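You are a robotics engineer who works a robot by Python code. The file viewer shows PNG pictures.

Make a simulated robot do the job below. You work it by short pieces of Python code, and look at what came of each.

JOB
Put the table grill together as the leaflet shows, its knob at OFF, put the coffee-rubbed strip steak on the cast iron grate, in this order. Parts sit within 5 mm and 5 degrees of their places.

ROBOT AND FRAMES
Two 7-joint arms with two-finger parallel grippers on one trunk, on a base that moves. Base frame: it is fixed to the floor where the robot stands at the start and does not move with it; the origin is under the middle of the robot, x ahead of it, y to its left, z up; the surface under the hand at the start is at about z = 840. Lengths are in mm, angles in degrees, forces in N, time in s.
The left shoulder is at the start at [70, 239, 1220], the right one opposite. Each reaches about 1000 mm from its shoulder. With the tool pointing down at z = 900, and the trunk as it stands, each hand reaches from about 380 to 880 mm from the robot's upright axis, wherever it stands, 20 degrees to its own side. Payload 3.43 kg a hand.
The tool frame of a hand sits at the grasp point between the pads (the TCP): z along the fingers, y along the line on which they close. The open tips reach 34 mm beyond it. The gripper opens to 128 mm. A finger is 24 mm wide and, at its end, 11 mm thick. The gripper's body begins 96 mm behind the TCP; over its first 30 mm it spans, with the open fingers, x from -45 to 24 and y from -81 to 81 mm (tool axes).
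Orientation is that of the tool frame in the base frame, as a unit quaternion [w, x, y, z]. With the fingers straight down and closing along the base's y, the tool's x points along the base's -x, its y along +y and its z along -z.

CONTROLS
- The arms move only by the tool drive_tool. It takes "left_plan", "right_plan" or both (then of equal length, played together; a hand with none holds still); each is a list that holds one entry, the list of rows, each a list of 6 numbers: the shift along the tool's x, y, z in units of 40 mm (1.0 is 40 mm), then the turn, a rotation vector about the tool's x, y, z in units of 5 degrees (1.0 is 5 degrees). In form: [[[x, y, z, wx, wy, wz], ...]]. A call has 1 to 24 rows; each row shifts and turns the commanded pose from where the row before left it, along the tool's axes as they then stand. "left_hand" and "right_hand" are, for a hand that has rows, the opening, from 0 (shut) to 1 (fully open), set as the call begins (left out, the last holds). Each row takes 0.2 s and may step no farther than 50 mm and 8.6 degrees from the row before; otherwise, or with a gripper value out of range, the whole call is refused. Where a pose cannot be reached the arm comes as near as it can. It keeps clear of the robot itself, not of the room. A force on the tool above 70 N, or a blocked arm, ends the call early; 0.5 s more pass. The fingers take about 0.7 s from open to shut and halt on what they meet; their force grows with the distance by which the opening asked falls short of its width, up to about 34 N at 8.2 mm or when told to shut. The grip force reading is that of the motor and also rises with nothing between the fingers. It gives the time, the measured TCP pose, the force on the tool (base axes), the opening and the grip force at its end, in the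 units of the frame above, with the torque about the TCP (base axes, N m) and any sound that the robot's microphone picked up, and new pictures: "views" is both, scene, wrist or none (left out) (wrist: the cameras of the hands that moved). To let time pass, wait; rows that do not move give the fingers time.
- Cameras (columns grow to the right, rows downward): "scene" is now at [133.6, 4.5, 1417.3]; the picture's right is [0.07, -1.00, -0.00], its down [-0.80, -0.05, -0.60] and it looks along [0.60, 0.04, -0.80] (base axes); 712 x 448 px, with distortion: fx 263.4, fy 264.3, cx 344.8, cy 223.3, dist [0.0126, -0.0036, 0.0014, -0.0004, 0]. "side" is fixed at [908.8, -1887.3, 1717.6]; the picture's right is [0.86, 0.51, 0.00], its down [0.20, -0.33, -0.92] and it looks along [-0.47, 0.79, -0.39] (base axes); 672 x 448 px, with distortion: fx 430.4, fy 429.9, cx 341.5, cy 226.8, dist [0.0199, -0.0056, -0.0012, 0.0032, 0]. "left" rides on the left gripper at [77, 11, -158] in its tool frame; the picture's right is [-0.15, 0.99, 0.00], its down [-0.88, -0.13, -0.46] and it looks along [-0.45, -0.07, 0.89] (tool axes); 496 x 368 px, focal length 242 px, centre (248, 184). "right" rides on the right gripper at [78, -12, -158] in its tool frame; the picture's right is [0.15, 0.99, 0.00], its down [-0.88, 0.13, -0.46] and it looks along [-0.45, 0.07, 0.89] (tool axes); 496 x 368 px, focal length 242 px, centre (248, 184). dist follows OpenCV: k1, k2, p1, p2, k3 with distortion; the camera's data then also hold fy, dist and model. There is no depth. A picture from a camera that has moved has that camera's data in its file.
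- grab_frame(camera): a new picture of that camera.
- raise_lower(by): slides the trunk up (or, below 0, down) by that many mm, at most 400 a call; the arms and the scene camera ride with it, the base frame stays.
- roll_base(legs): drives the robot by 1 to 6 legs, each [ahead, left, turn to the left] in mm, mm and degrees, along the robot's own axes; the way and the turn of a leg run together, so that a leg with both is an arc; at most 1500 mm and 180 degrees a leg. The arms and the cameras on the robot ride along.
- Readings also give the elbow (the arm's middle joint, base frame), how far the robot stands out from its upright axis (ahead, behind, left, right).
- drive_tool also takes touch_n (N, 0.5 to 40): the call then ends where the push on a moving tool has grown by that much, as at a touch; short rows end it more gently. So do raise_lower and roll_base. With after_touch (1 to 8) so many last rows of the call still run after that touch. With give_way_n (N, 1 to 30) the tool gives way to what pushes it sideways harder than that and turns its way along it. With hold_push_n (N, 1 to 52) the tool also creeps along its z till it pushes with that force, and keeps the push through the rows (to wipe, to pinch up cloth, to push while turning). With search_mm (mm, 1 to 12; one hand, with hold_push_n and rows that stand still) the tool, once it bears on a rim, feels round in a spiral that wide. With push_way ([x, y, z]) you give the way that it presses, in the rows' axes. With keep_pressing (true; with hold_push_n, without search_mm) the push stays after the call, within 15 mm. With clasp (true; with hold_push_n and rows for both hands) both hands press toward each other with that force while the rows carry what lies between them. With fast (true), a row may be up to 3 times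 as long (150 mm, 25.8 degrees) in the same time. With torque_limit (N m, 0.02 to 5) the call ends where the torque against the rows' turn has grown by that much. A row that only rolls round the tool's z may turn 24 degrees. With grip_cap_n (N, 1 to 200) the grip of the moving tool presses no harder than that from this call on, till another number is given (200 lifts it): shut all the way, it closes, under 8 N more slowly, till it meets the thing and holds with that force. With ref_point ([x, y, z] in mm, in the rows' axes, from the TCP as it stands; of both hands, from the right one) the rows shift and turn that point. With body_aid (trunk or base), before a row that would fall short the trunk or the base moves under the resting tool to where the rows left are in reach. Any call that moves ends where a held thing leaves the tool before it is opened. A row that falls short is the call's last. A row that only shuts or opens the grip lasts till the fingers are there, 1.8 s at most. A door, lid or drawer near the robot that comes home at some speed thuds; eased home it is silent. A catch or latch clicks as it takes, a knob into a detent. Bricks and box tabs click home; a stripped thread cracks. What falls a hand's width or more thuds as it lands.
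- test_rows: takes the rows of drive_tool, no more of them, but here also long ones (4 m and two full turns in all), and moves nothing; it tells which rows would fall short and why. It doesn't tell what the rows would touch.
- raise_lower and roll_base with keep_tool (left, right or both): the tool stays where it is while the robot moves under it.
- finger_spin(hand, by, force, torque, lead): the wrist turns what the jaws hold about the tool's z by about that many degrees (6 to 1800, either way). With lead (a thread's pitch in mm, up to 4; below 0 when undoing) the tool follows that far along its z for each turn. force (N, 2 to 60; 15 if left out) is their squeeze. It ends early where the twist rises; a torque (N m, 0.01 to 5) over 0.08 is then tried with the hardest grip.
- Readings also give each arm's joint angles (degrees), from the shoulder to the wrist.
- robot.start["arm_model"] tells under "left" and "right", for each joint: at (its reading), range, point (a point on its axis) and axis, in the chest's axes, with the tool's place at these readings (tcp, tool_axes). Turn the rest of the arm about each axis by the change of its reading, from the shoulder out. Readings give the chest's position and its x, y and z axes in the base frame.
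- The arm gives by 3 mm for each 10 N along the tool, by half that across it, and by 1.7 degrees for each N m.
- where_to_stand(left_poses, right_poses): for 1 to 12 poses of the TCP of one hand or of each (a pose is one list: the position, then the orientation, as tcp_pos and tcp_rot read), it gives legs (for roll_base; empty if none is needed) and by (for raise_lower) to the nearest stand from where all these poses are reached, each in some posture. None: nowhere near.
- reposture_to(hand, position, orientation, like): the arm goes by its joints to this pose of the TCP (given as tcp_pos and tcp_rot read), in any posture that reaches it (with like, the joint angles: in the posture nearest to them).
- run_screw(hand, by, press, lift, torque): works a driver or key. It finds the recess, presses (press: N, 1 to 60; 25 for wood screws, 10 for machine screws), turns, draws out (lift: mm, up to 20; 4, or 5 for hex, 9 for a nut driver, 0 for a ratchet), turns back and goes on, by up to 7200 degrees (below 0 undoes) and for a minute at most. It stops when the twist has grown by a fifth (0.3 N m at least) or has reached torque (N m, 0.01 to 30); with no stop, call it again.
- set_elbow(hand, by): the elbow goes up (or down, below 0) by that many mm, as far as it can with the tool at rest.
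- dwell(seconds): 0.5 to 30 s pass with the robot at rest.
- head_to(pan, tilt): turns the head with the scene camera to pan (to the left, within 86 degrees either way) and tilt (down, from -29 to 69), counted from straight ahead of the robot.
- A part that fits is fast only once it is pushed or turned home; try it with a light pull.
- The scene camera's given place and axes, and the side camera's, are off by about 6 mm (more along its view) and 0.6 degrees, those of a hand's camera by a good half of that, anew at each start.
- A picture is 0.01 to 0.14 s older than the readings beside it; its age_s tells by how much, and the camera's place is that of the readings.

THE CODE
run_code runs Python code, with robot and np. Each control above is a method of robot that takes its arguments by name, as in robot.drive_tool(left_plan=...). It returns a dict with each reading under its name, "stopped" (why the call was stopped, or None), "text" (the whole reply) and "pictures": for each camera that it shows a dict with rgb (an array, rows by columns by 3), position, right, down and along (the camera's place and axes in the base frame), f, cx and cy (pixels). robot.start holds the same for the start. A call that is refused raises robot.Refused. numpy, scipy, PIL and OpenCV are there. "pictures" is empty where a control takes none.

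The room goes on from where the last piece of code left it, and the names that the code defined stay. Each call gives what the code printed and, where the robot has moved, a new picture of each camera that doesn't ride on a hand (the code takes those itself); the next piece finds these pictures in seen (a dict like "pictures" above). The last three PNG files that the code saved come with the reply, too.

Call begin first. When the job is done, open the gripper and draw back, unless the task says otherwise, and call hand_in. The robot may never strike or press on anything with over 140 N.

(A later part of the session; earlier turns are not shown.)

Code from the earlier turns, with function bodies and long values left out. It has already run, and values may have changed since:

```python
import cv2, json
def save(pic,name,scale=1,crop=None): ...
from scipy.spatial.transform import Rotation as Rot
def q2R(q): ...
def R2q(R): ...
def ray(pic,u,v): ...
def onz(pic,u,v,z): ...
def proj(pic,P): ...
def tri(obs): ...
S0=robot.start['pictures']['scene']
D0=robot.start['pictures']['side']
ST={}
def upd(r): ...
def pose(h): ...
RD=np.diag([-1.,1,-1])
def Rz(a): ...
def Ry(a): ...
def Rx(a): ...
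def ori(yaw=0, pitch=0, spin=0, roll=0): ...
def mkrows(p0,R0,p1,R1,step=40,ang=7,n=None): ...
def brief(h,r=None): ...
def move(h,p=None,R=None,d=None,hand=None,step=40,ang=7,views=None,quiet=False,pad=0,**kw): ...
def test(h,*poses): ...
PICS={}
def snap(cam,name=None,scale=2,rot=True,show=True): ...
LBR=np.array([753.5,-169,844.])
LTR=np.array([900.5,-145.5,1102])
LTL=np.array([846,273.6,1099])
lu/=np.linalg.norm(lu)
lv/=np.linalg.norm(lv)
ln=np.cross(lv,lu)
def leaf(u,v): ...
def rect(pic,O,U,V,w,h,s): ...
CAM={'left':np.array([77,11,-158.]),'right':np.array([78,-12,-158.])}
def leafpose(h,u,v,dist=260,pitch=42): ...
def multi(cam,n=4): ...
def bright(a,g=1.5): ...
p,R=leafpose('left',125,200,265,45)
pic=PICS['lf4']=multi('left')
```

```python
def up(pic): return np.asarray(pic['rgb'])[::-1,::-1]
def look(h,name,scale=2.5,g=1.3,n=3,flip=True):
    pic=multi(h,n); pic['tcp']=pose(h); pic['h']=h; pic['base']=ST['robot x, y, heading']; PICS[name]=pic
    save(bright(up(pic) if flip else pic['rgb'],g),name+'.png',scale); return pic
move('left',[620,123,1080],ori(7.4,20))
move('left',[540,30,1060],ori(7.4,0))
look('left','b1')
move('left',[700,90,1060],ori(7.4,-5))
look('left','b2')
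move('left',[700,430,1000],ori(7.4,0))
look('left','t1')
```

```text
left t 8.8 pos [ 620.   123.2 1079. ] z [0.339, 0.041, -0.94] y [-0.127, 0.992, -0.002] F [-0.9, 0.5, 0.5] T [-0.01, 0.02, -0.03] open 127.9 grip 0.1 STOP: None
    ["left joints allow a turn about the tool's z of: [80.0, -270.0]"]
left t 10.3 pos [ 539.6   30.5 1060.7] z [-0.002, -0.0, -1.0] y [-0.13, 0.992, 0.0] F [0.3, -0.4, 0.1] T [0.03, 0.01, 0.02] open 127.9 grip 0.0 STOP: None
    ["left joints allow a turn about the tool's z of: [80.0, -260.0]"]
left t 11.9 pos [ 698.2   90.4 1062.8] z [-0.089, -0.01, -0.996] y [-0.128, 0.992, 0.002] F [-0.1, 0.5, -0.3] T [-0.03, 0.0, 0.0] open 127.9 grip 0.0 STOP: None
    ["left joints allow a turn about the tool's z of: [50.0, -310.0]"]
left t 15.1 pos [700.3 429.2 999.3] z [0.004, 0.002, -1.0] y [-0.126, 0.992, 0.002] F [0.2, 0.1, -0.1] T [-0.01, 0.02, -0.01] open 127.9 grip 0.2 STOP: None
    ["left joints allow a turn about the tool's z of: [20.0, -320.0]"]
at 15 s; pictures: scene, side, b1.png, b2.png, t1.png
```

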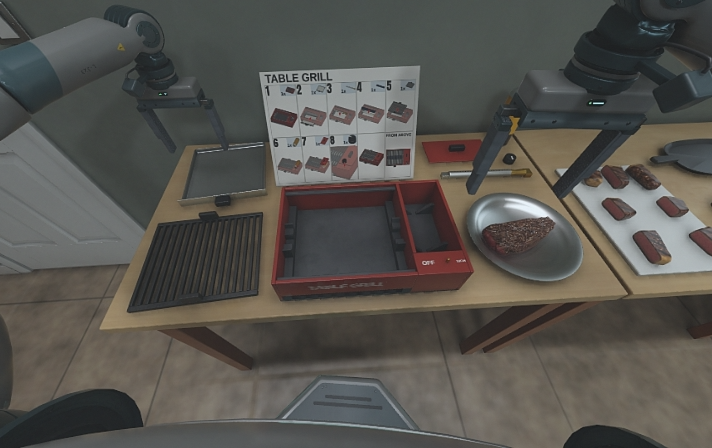

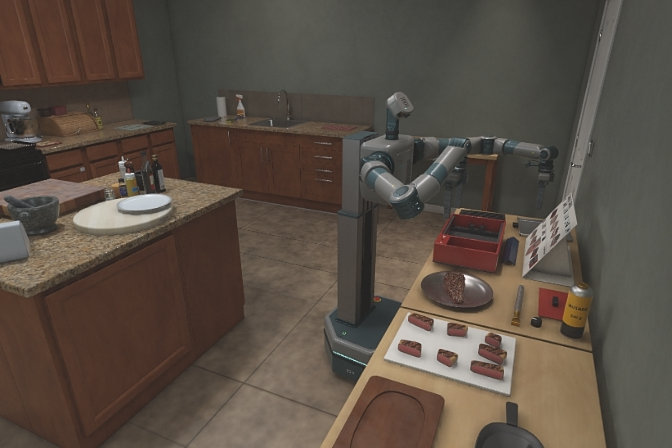

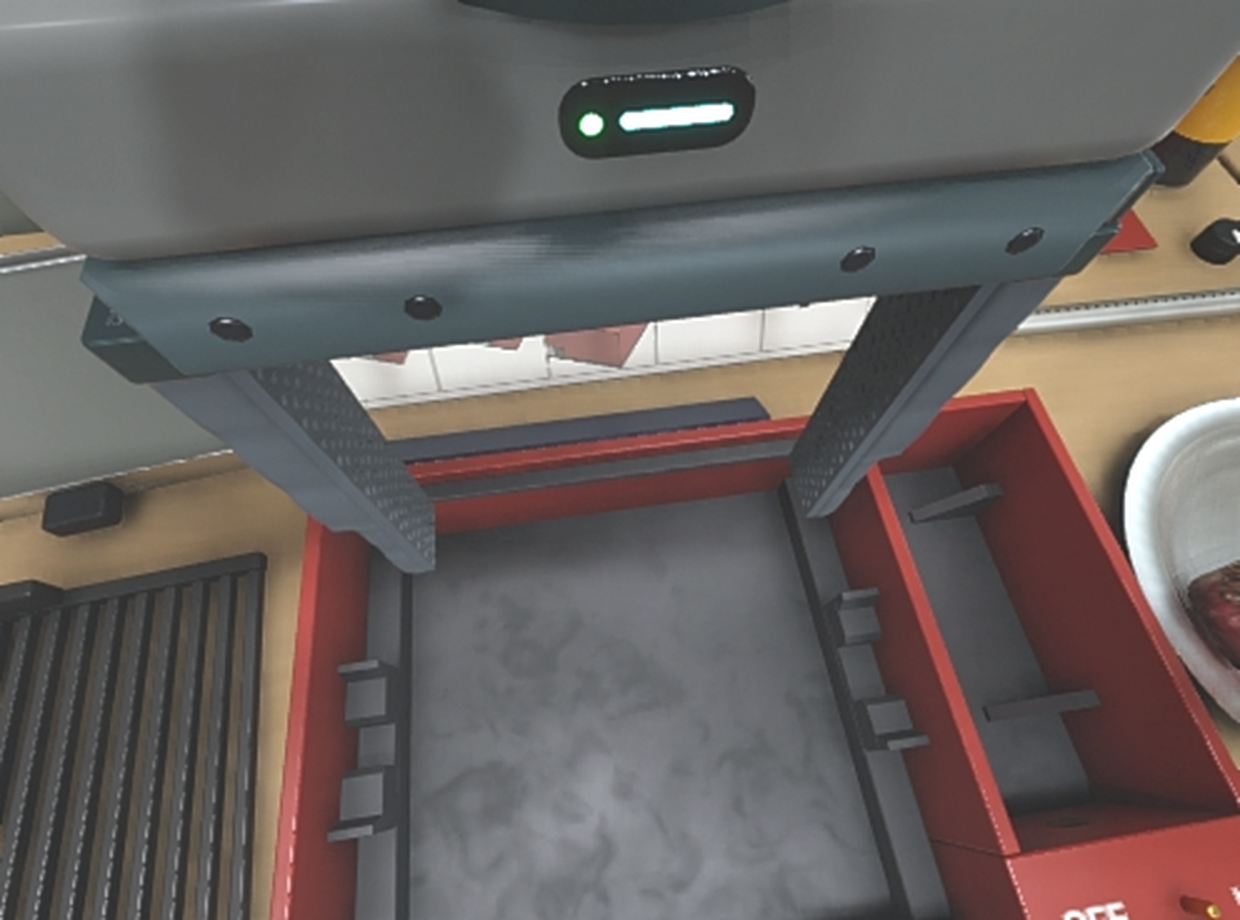

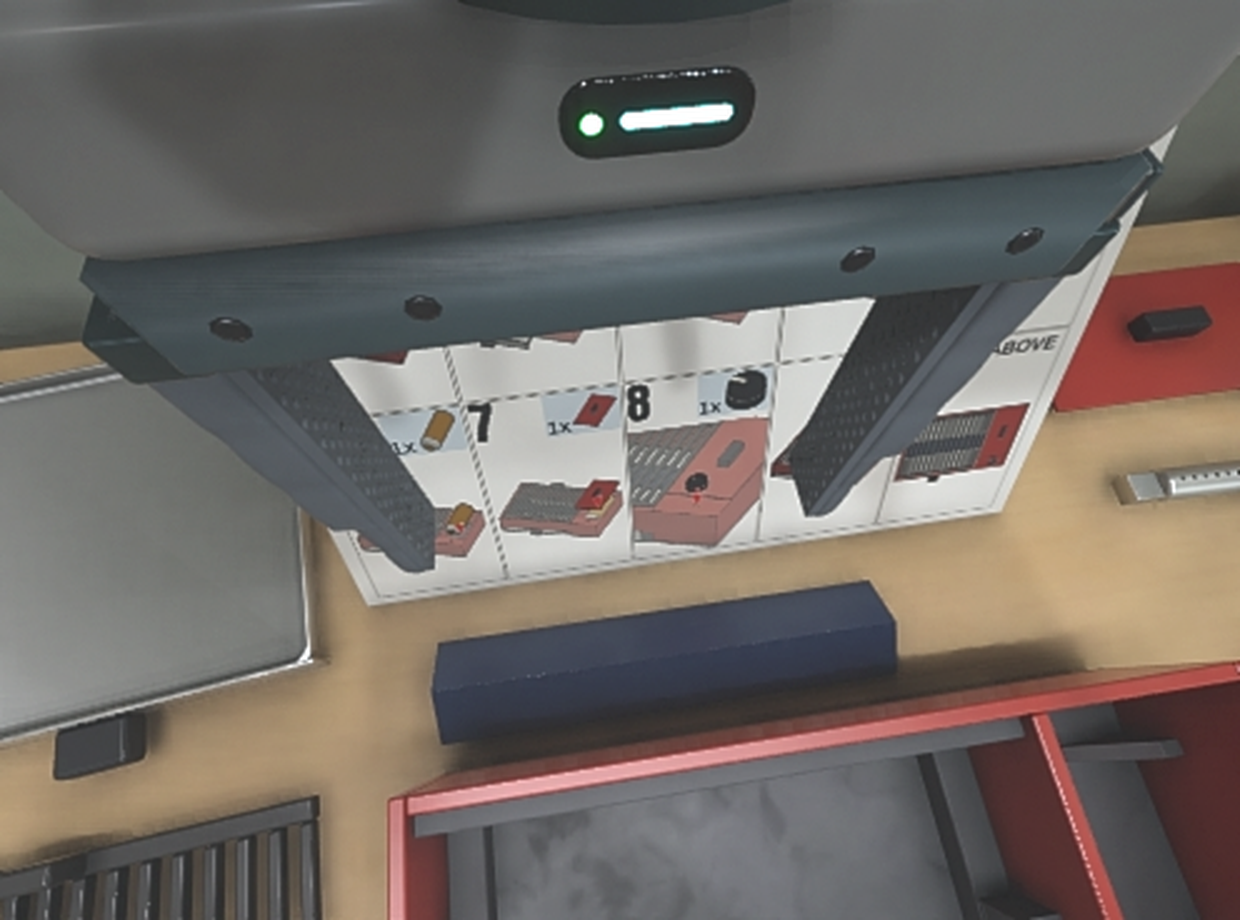

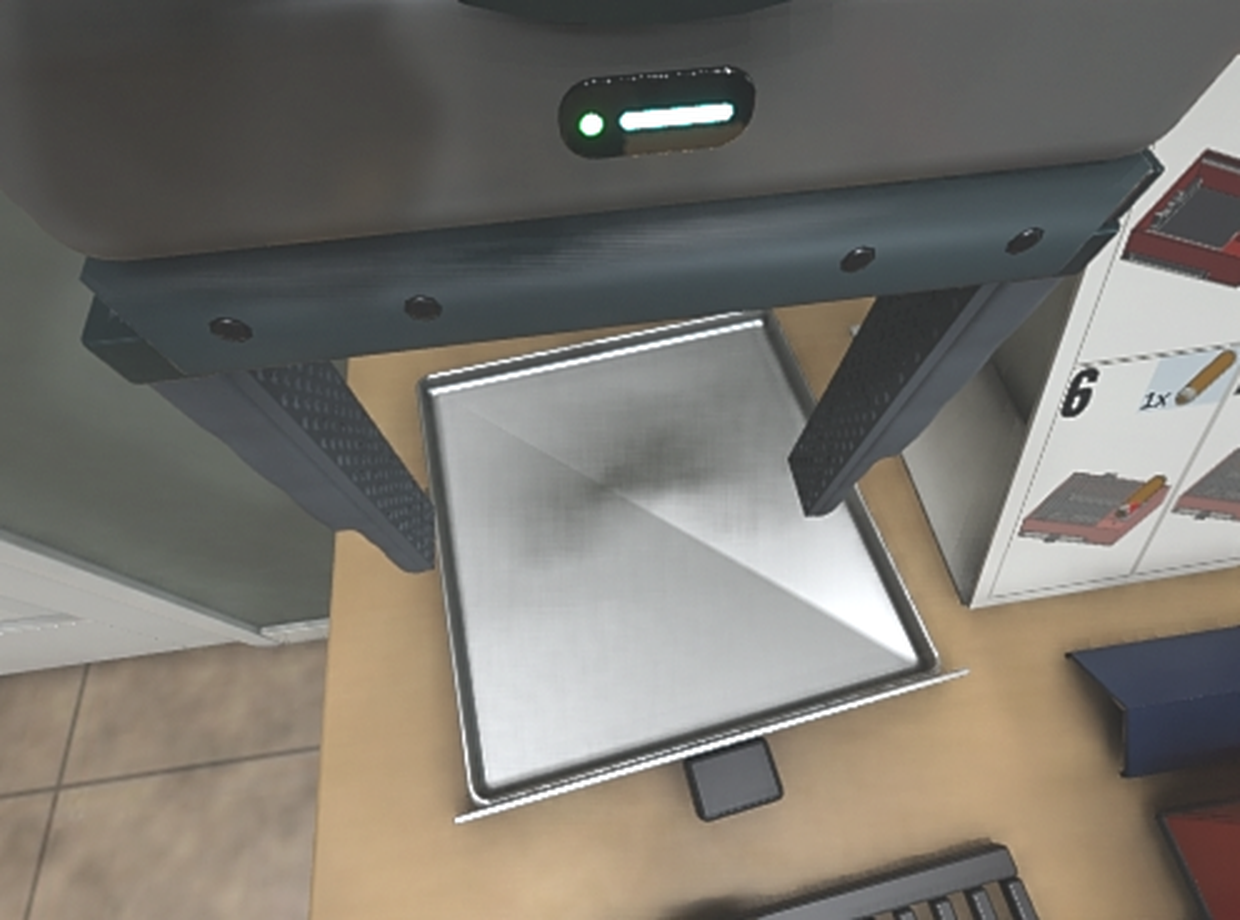

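```python
move('left',[640,420,1000],ori(7.4,0,-60))
look('left','t2')
move('left',[560,420,1000],ori(7.4,0,0))
look('left','g1')
move('left',[400,400,1020],ori(7.4,0,0))
look('left','g2')
```

```text
left t 16.6 pos [670.8 425.7 998. ] z [0.002, 0.002, -1.0] y [0.362, 0.932, 0.002] F [0.5, -0.5, 0.4] T [0.02, 0.04, 0.01] open 127.9 grip 0.1 STOP: None
    ['left hand out of reach, approached as far as the arm can: row 5 (row 5: joint 7 at its end (1 is at the shoulder); short by 5.0 mm and 5.0 degrees)', "left joints allow a turn about the tool's z of: [0.0, -340.0]"]
left t 18.1 pos [ 561.   419.9 1002.9] z [0.002, -0.002, -1.0] y [-0.132, 0.991, -0.002] F [0.6, -0.6, 0.4] T [0.0, 0.0, -0.03] open 127.9 grip 0.2 STOP: None
    ["left joints allow a turn about the tool's z of: [40.0, -300.0]"]
left t 19.7 pos [ 397.6  400.5 1016.9] z [-0.0, 0.002, -1.0] y [-0.126, 0.992, 0.002] F [-0.1, 0.7, 0.3] T [0.01, -0.01, 0.02] open 127.9 grip 0.1 STOP: None
    ["left joints allow a turn about the tool's z of: [50.0, -290.0]"]
at 20 s; pictures: scene, side, t2.png, g1.png, g2.png
```

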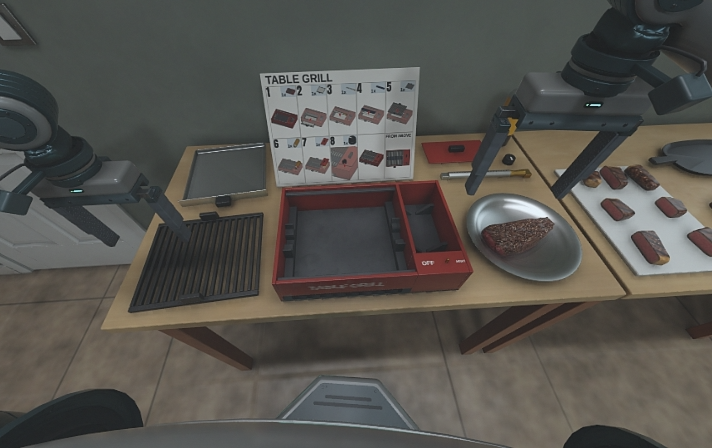

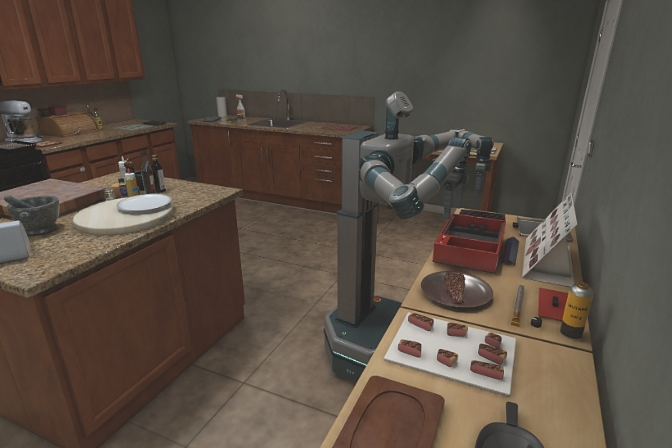

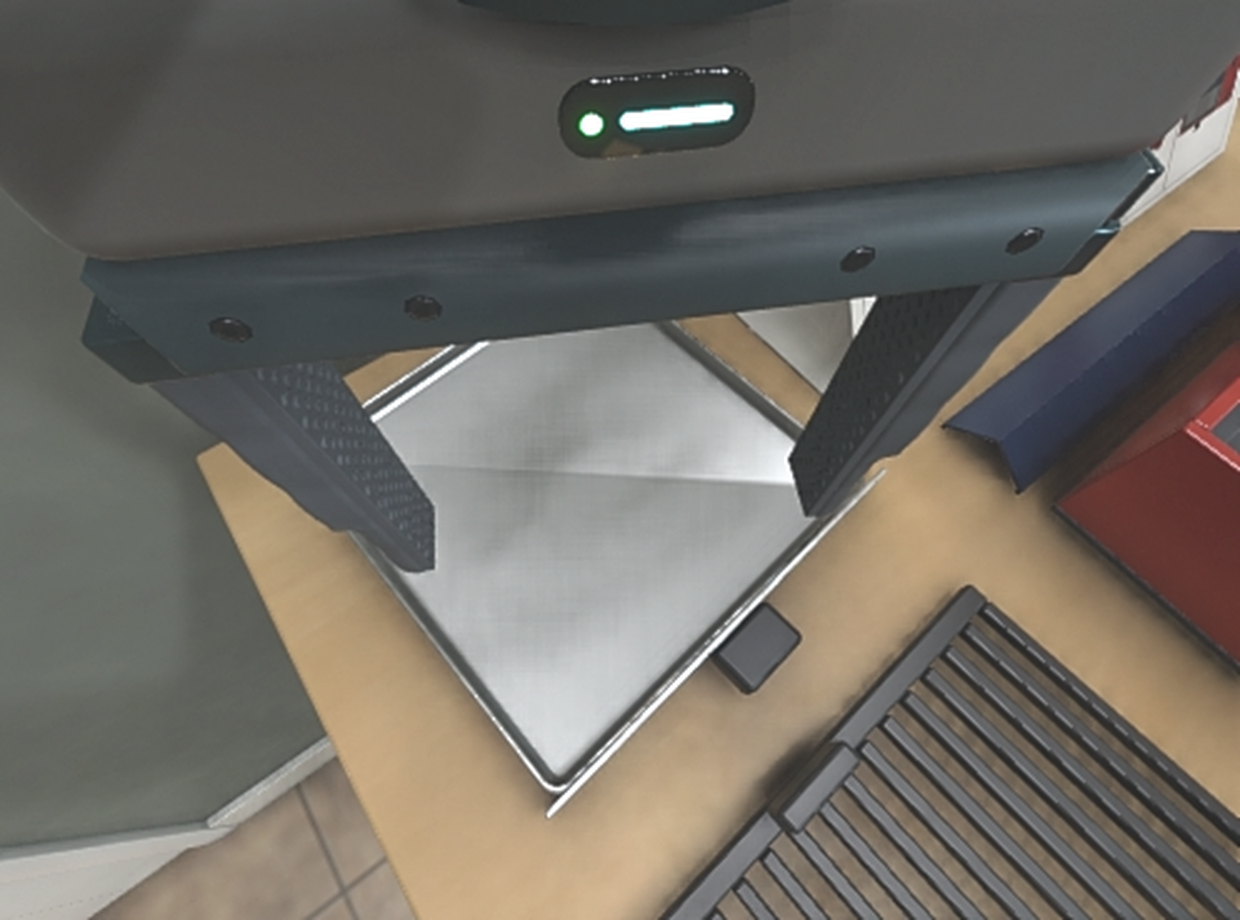

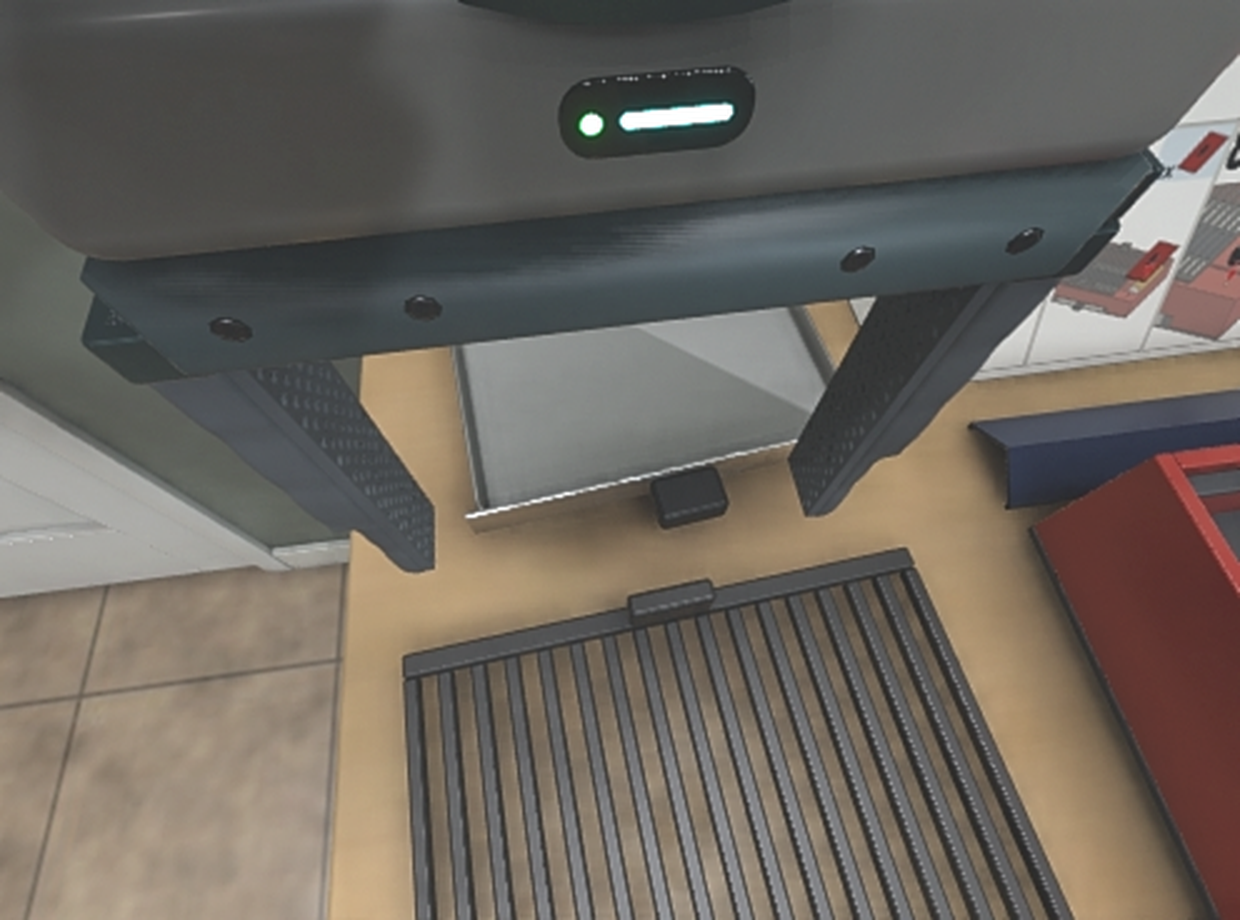

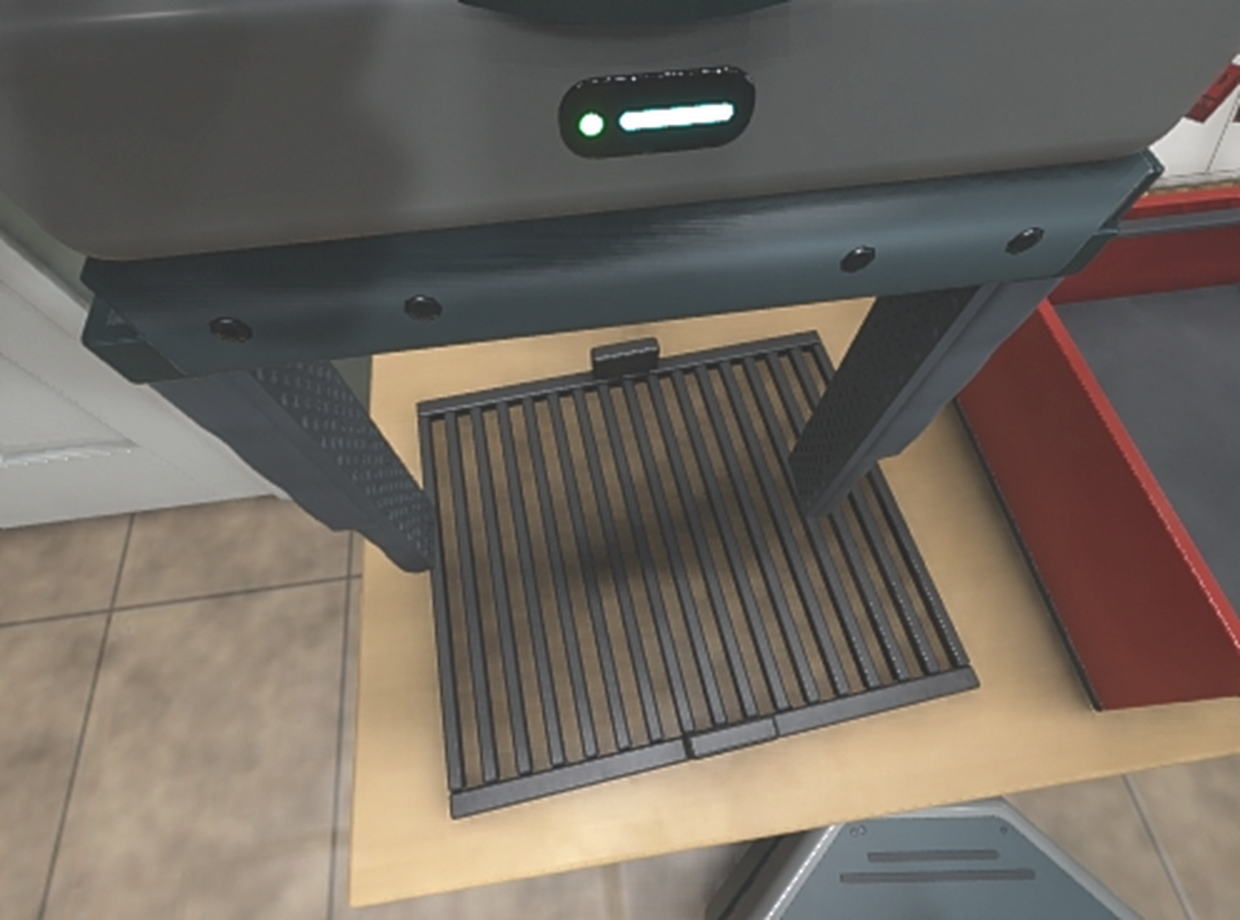

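```python
move('left',[420,250,1100],ori(7.4,0,0))
move('left',[440,-10,1100],ori(7.4,0,0))
look('left','b3')
move('left',[500,10,1100],ori(7.4,0,90))
look('left','b4')
move('left',[520,10,1100],ori(7.4,0,180))
look('left','b5')
print(ST['left_joint angles'])
```

```text
left t 21.3 pos [ 423.6  248.1 1104.5] z [-0.002, -0.0, -1.0] y [-0.134, 0.991, 0.0] F [-0.8, -0.1, -0.6] T [-0.03, -0.01, 0.0] open 127.9 grip 0.0 STOP: None
    ["left joints allow a turn about the tool's z of: [80.0, -270.0]"]
left t 23.3 pos [ 437.4   -9.3 1097.2] z [-0.002, -0.004, -1.0] y [-0.128, 0.992, -0.004] F [0.6, 0.0, 0.8] T [-0.01, 0.01, 0.0] open 127.9 grip 0.1 STOP: None
    ["left joints allow a turn about the tool's z of: [100.0, -300.0]"]
left t 27.3 pos [ 499.8    9.8 1100.6] z [-0.0, 0.006, -1.0] y [-0.992, -0.126, -0.0] F [-0.3, -0.5, -0.3] T [-0.05, 0.0, 0.0] open 127.9 grip 0.1 STOP: None
    ["left joints allow a turn about the tool's z of: [180.0, -200.0]"]
left t 30.5 pos [ 521.3    9.9 1100.5] z [0.0, 0.0, -1.0] y [0.136, -0.991, 0.0] F [-0.1, -0.5, -0.4] T [-0.03, 0.01, 0.03] open 127.9 grip 0.0 STOP: None
    ["left joints allow a turn about the tool's z of: [270.0, -110.0]"]
[114.9, 17.7, -103.3, 106.7, -68.7, 78.7, 91.8]
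at 30 s; pictures: scene, side, b3.png, b4.png, b5.png
```

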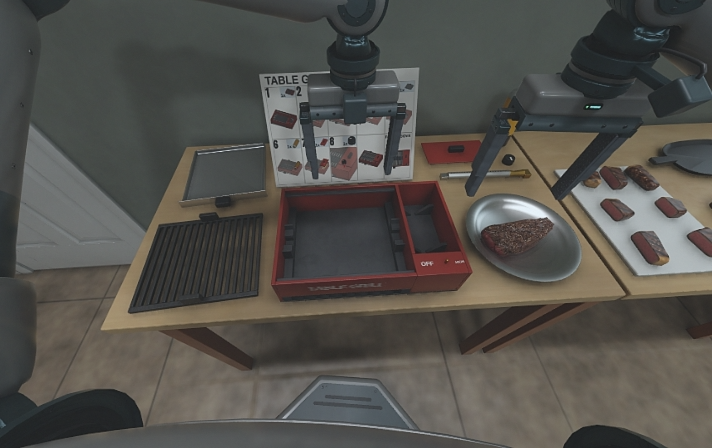

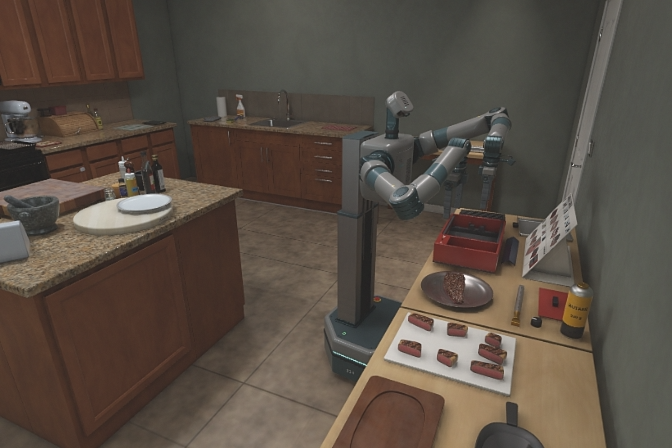

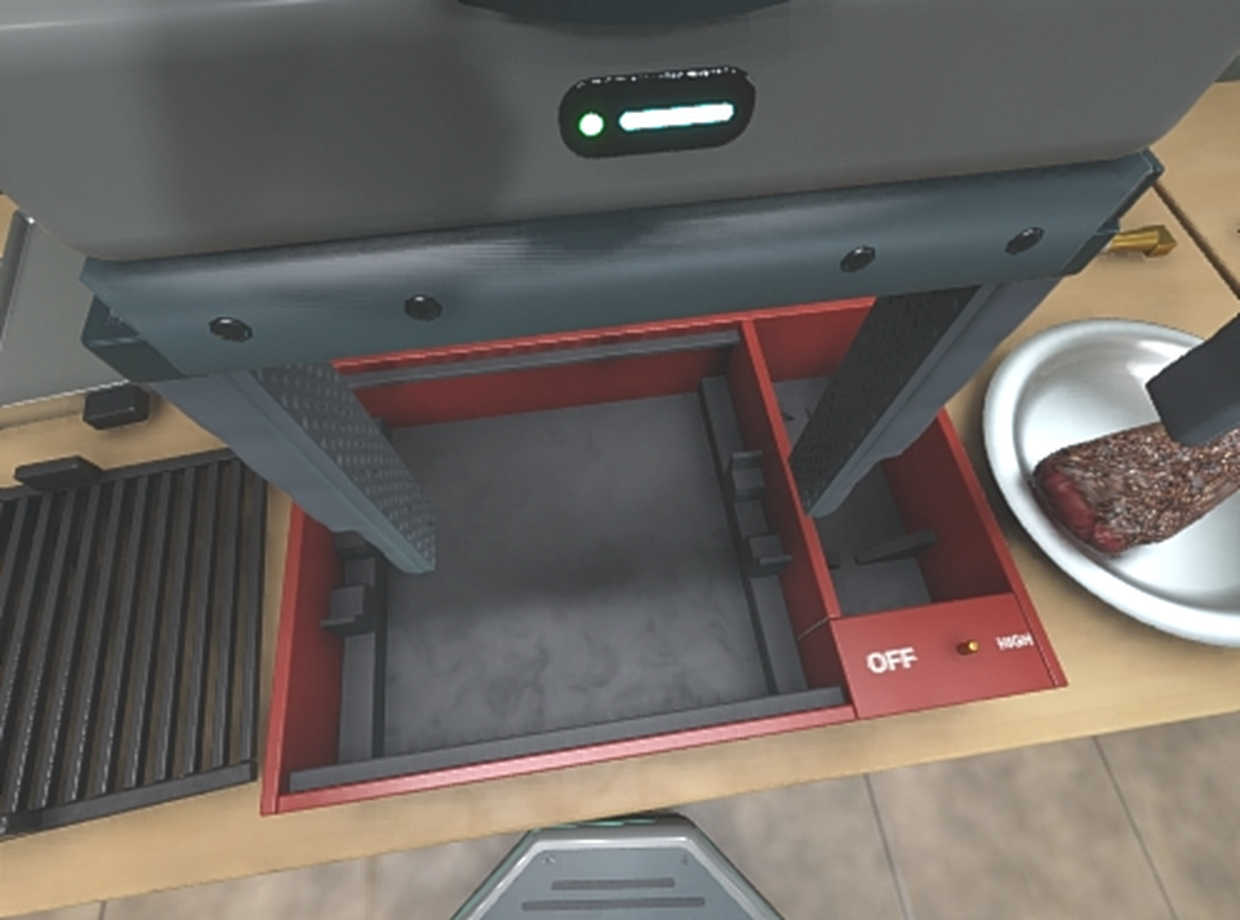

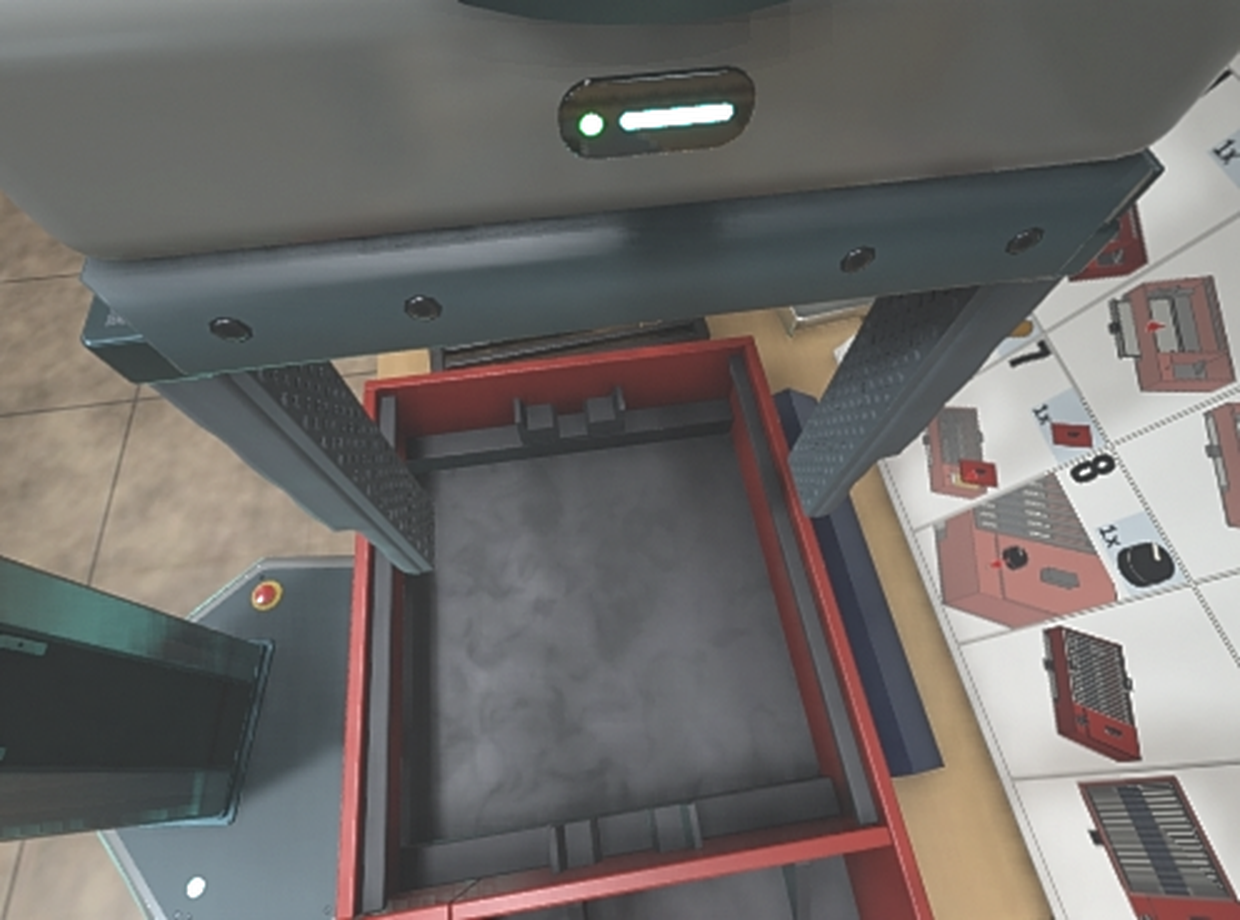

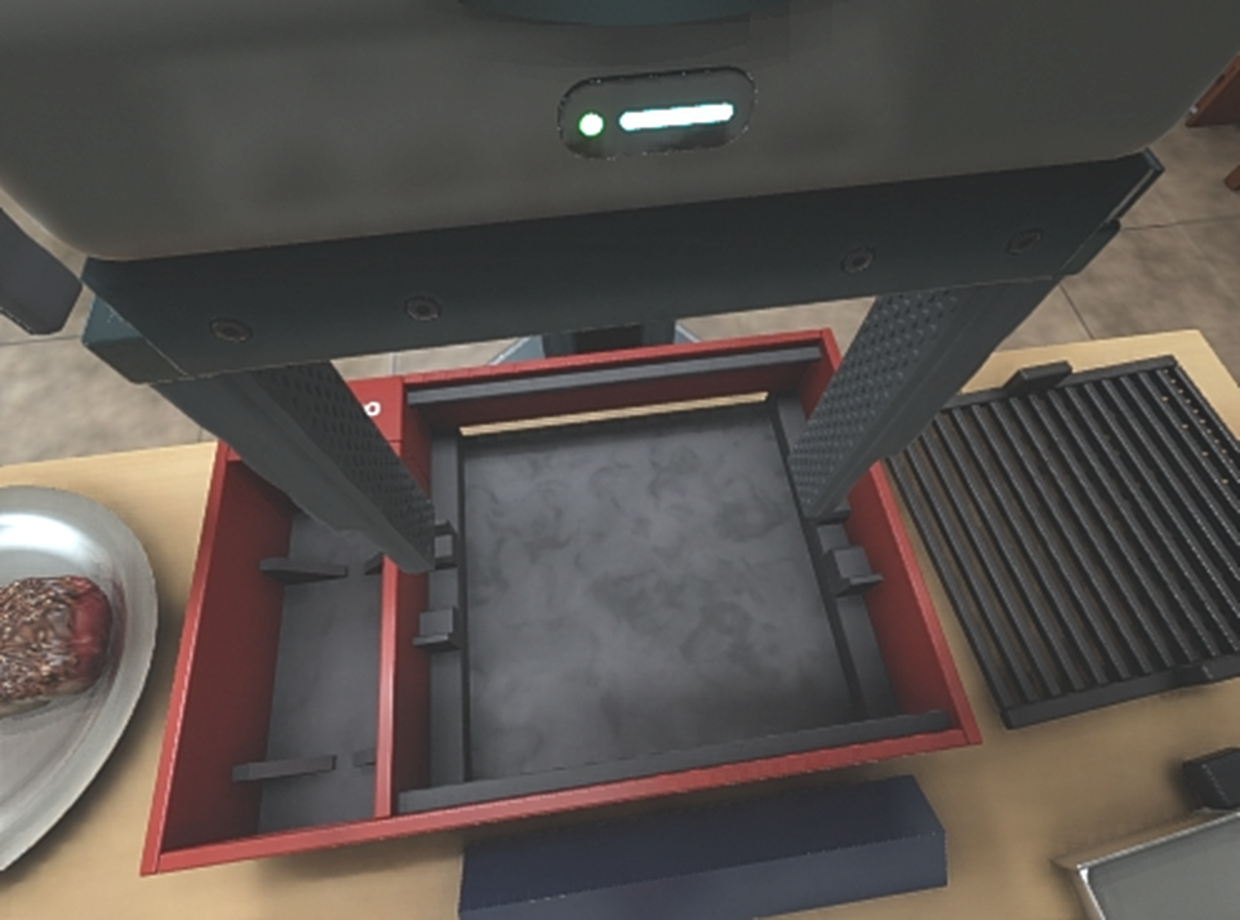

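```python
from scipy.optimize import least_squares
OBS={
'FL':dict(b3=(261,814),b4=(366,381),b5=(829,329)),
'BL':dict(b2=(389,799),b4=(752,337),b5=(981,742),g1=(1157,456),t2=(1185,430)),
'BR':dict(b1=(1032,389),b5=(141,875)),
'div':dict(b1=(1006,856),b3=(831,618)),
'tBL':dict(b2=(439,644),t1=(1067,654),t2=(944,426),g1=(970,425),b5=(946,884)),
'tFL':dict(b2=(442,744),t1=(1124,776),t2=(1018,493),g1=(1007,508),b5=(912,775)),
'tRL':dict(b2=(432,690),t1=(1125,709),t2=(1000,440),g1=(1008,447),b5=(944,832)),
'tBR':dict(b2=(868,580),b1=(756,397),b4=(943,766),b5=(459,917)),
'lfBL':dict(b2=(369,605),t1=(971,608)),
'gBR':dict(b2=(318,797),t1=(1003,843),t2=(971,586),g1=(908,548),g2=(817,331),b1=(264,553)),
'gBL':dict(g1=(403,657),g2=(416,403)),
'gFL':dict(g2=(452,819),b5=(1171,356)),
'gFR':dict(g2=(979,685),b3=(256,779)),
'trL':dict(t1=(456,821),t2=(548,816),g1=(467,517)),
'trR':dict(t1=(968,672),t2=(884,472)),
'stem':dict(b1=(1213,911),b3=(973,647)),
}
def raw(X,Y,s=2.5): return 496-X/s,368-Y/s
CAL={'left':np.zeros(7),'right':np.zeros(7)}
def corr(pic,c=None):
    if c is None: c=CAL[pic['h']]
    M=np.stack([pic['right'],pic['down'],pic['along']],1)
    q=dict(pic); q['position']=pic['position']+M@c[:3]
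    M2=M@Rot.from_rotvec(np.radians(c[3:6])).as_matrix()
    q['right'],q['down'],q['along']=M2.T; q['f']=pic['f']*(1+c[6]/100); return q
def BA(OBS,hands=('left',)):
    names=list(OBS)
    X0=[tri([(corr(PICS[k]),*raw(*v)) for k,v in OBS[n].items()])[0] for n in names]
    nh=len(hands)
    def res(x):
        cs={h:x[7*i:7*i+7] for i,h in enumerate(hands)}; X=x[7*nh:].reshape(-1,3); r=[]
        cp={}
        for n,P in zip(names,X):
            for k,v in OBS[n].items():
                if k not in cp: cp[k]=corr(PICS[k],cs.get(PICS[k]['h']))
                r+=list((proj(cp[k],P)[0]-raw(*v))/0.6)
        for h in hands: r+=list(cs[h]/[3,3,3,.4,.4,.4,0.3])
        return np.array(r)
    s=least_squares(res,np.concatenate([CAL[h] for h in hands]+X0),loss='soft_l1')
    r=res(s.x); print('rms px',np.sqrt(np.mean((r[:-7*nh]*.6)**2)))
    for i,h in enumerate(hands): CAL[h]=s.x[7*i:7*i+7]; print(h,np.round(CAL[h],2).tolist())
    out={};j=0
    for n,P in zip(names,s.x[7*nh:].reshape(-1,3)):
        m=len(OBS[n]); print(n,P,np.round(np.hypot(r[j:j+2*m:2],r[j+1:j+2*m:2])*.6,1).tolist()); j+=2*m; out[n]=P
    return out
PT=BA(OBS)
d=PT['BL']-PT['FL'];print(np.degrees(np.arctan2(d[1],d[0])),np.linalg.norm(d));d=PT['BL']-PT['BR'];print(np.degrees(np.arctan2(d[1],d[0]))-90,np.linalg.norm(d))
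pic=corr(PICS['b3']);p,R=pic['tcp']
for t in([12,64,34],[-12,64,34],[12,-64,34],[-12,-64,34]):
    u,v=proj(pic,p+R@t)[0];u0,v0=proj(PICS['b3'],p+R@t)[0];print(t,(496-u)*2.5,(368-v)*2.5,(496-u0)*2.5,(368-v0)*2.5)
```

```text
rms px 1.9169129915197072
left [-1.77, 0.76, -4.07, 0.68, 0.03, 0.01, 0.07]
FL [338.7 157.2 931.5] [0.5, 1.5, 0.2]
BL [594.9 189.3 933.6] [0.5, 0.9, 0.3, 1.0, 0.5]
BR [ 645.4 -206.6  930.7] [0.0, 0.0]
div [ 423.4 -124.4  932.7] [0.4, 0.7]
tBL [666.4 200.3 837.9] [0.2, 0.4, 0.1, 0.5, 0.4]
tFL [610.7 193.4 837.7] [0.7, 0.1, 0.9, 0.2, 0.1]
tRL [639.2 196.3 858.4] [0.1, 0.9, 0.4, 0.5, 0.1]
tBR [700.4 -73.9 839.4] [1.1, 0.3, 1.2, 19.1]
lfBL [690.  245.2 841.2] [0.1, 0.0]
gBR [585.  259.5 841.8] [0.6, 1.1, 0.2, 1.3, 0.7, 0.4]
gBL [531.7 529.  841.6] [0.2, 0.3]
gFL [296.9 482.3 841.7] [0.3, 0.5]
gFR [351.6 211.  840. ] [0.2, 0.2]
trL [600.4 500.3 860.6] [0.8, 0.6, 1.2]
trR [657.1 261.8 852.4] [0.3, 0.5]
stem [ 406.  -190.8  943.1] [0.1, 0.1]
7.162268684863544 258.2031949017651
7.275552152239953 399.2055770902557
[12, 64, 34] 425.05986627115476 565.8052306143124 425.83126991309655 573.2076128604806
[-12, 64, 34] 424.779668387123 499.67926727199114 425.743063628575 505.61649025905245
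[12, -64, 34] 798.9770891224719 513.305349575642 807.4989406789646 519.5612564261104
[-12, -64, 34] 780.8242662994924 452.1120074344004 788.3755489770497 457.24970342731535
at 30 s; pictures: none, as the robot has not moved
```

```python
del OBS['tBR']['b5']
move('left',[480,330,1100],ori(7.4,0,0))
move('right',[500,-150,1080],ori(7.2,0,0))
look('right','r1')
move('right',[560,-400,1060],ori(7.2,0,0))
look('right','r2')
move('right',[740,-400,1080],ori(7.2,10,0))
look('right','r3')
```

```text
left t 35.6 pos [ 500.8  210.5 1101.2] z [-0.007, -0.008, -1.0] y [0.877, 0.48, -0.01] F [0.1, 0.5, 0.4] T [0.01, 0.0, 0.0] open 127.9 grip 0.1 STOP: None
    ['left hand out of reach, approached as far as the arm can: row 1 (row 1: joint 3, 7 at its end (1 is at the shoulder); short by 9.0 mm and 6.0 degrees)', "left joints allow a turn about the tool's z of: [360.0, 0.0]"]
right t 37.7 pos [ 498.5 -147.7 1080.9] z [0.002, 0.002, -1.0] y [-0.126, 0.992, 0.002] F [-0.1, -0.1, 0.5] T [0.0, 0.0, 0.0] open 128.1 grip 0.1 STOP: None
    ["right joints allow a turn about the tool's z of: [280.0, -70.0]"]
right t 39.7 pos [ 558.2 -402.3 1061.4] z [-0.002, -0.0, -1.0] y [-0.13, 0.992, 0.0] F [0.4, 0.8, 0.2] T [0.01, -0.03, 0.01] open 128.1 grip 0.2 STOP: None
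    ["right joints allow a turn about the tool's z of: [310.0, -20.0]"]
right t 41.3 pos [ 741.4 -398.6 1079.4] z [0.169, 0.016, -0.986] y [-0.122, 0.993, -0.004] F [-1.2, 0.3, -0.7] T [0.02, 0.02, 0.0] open 128.1 grip 0.0 STOP: None
    ["right joints allow a turn about the tool's z of: [340.0, -10.0]"]
at 41 s; pictures: scene, side, r1.png, r2.png, r3.png
```

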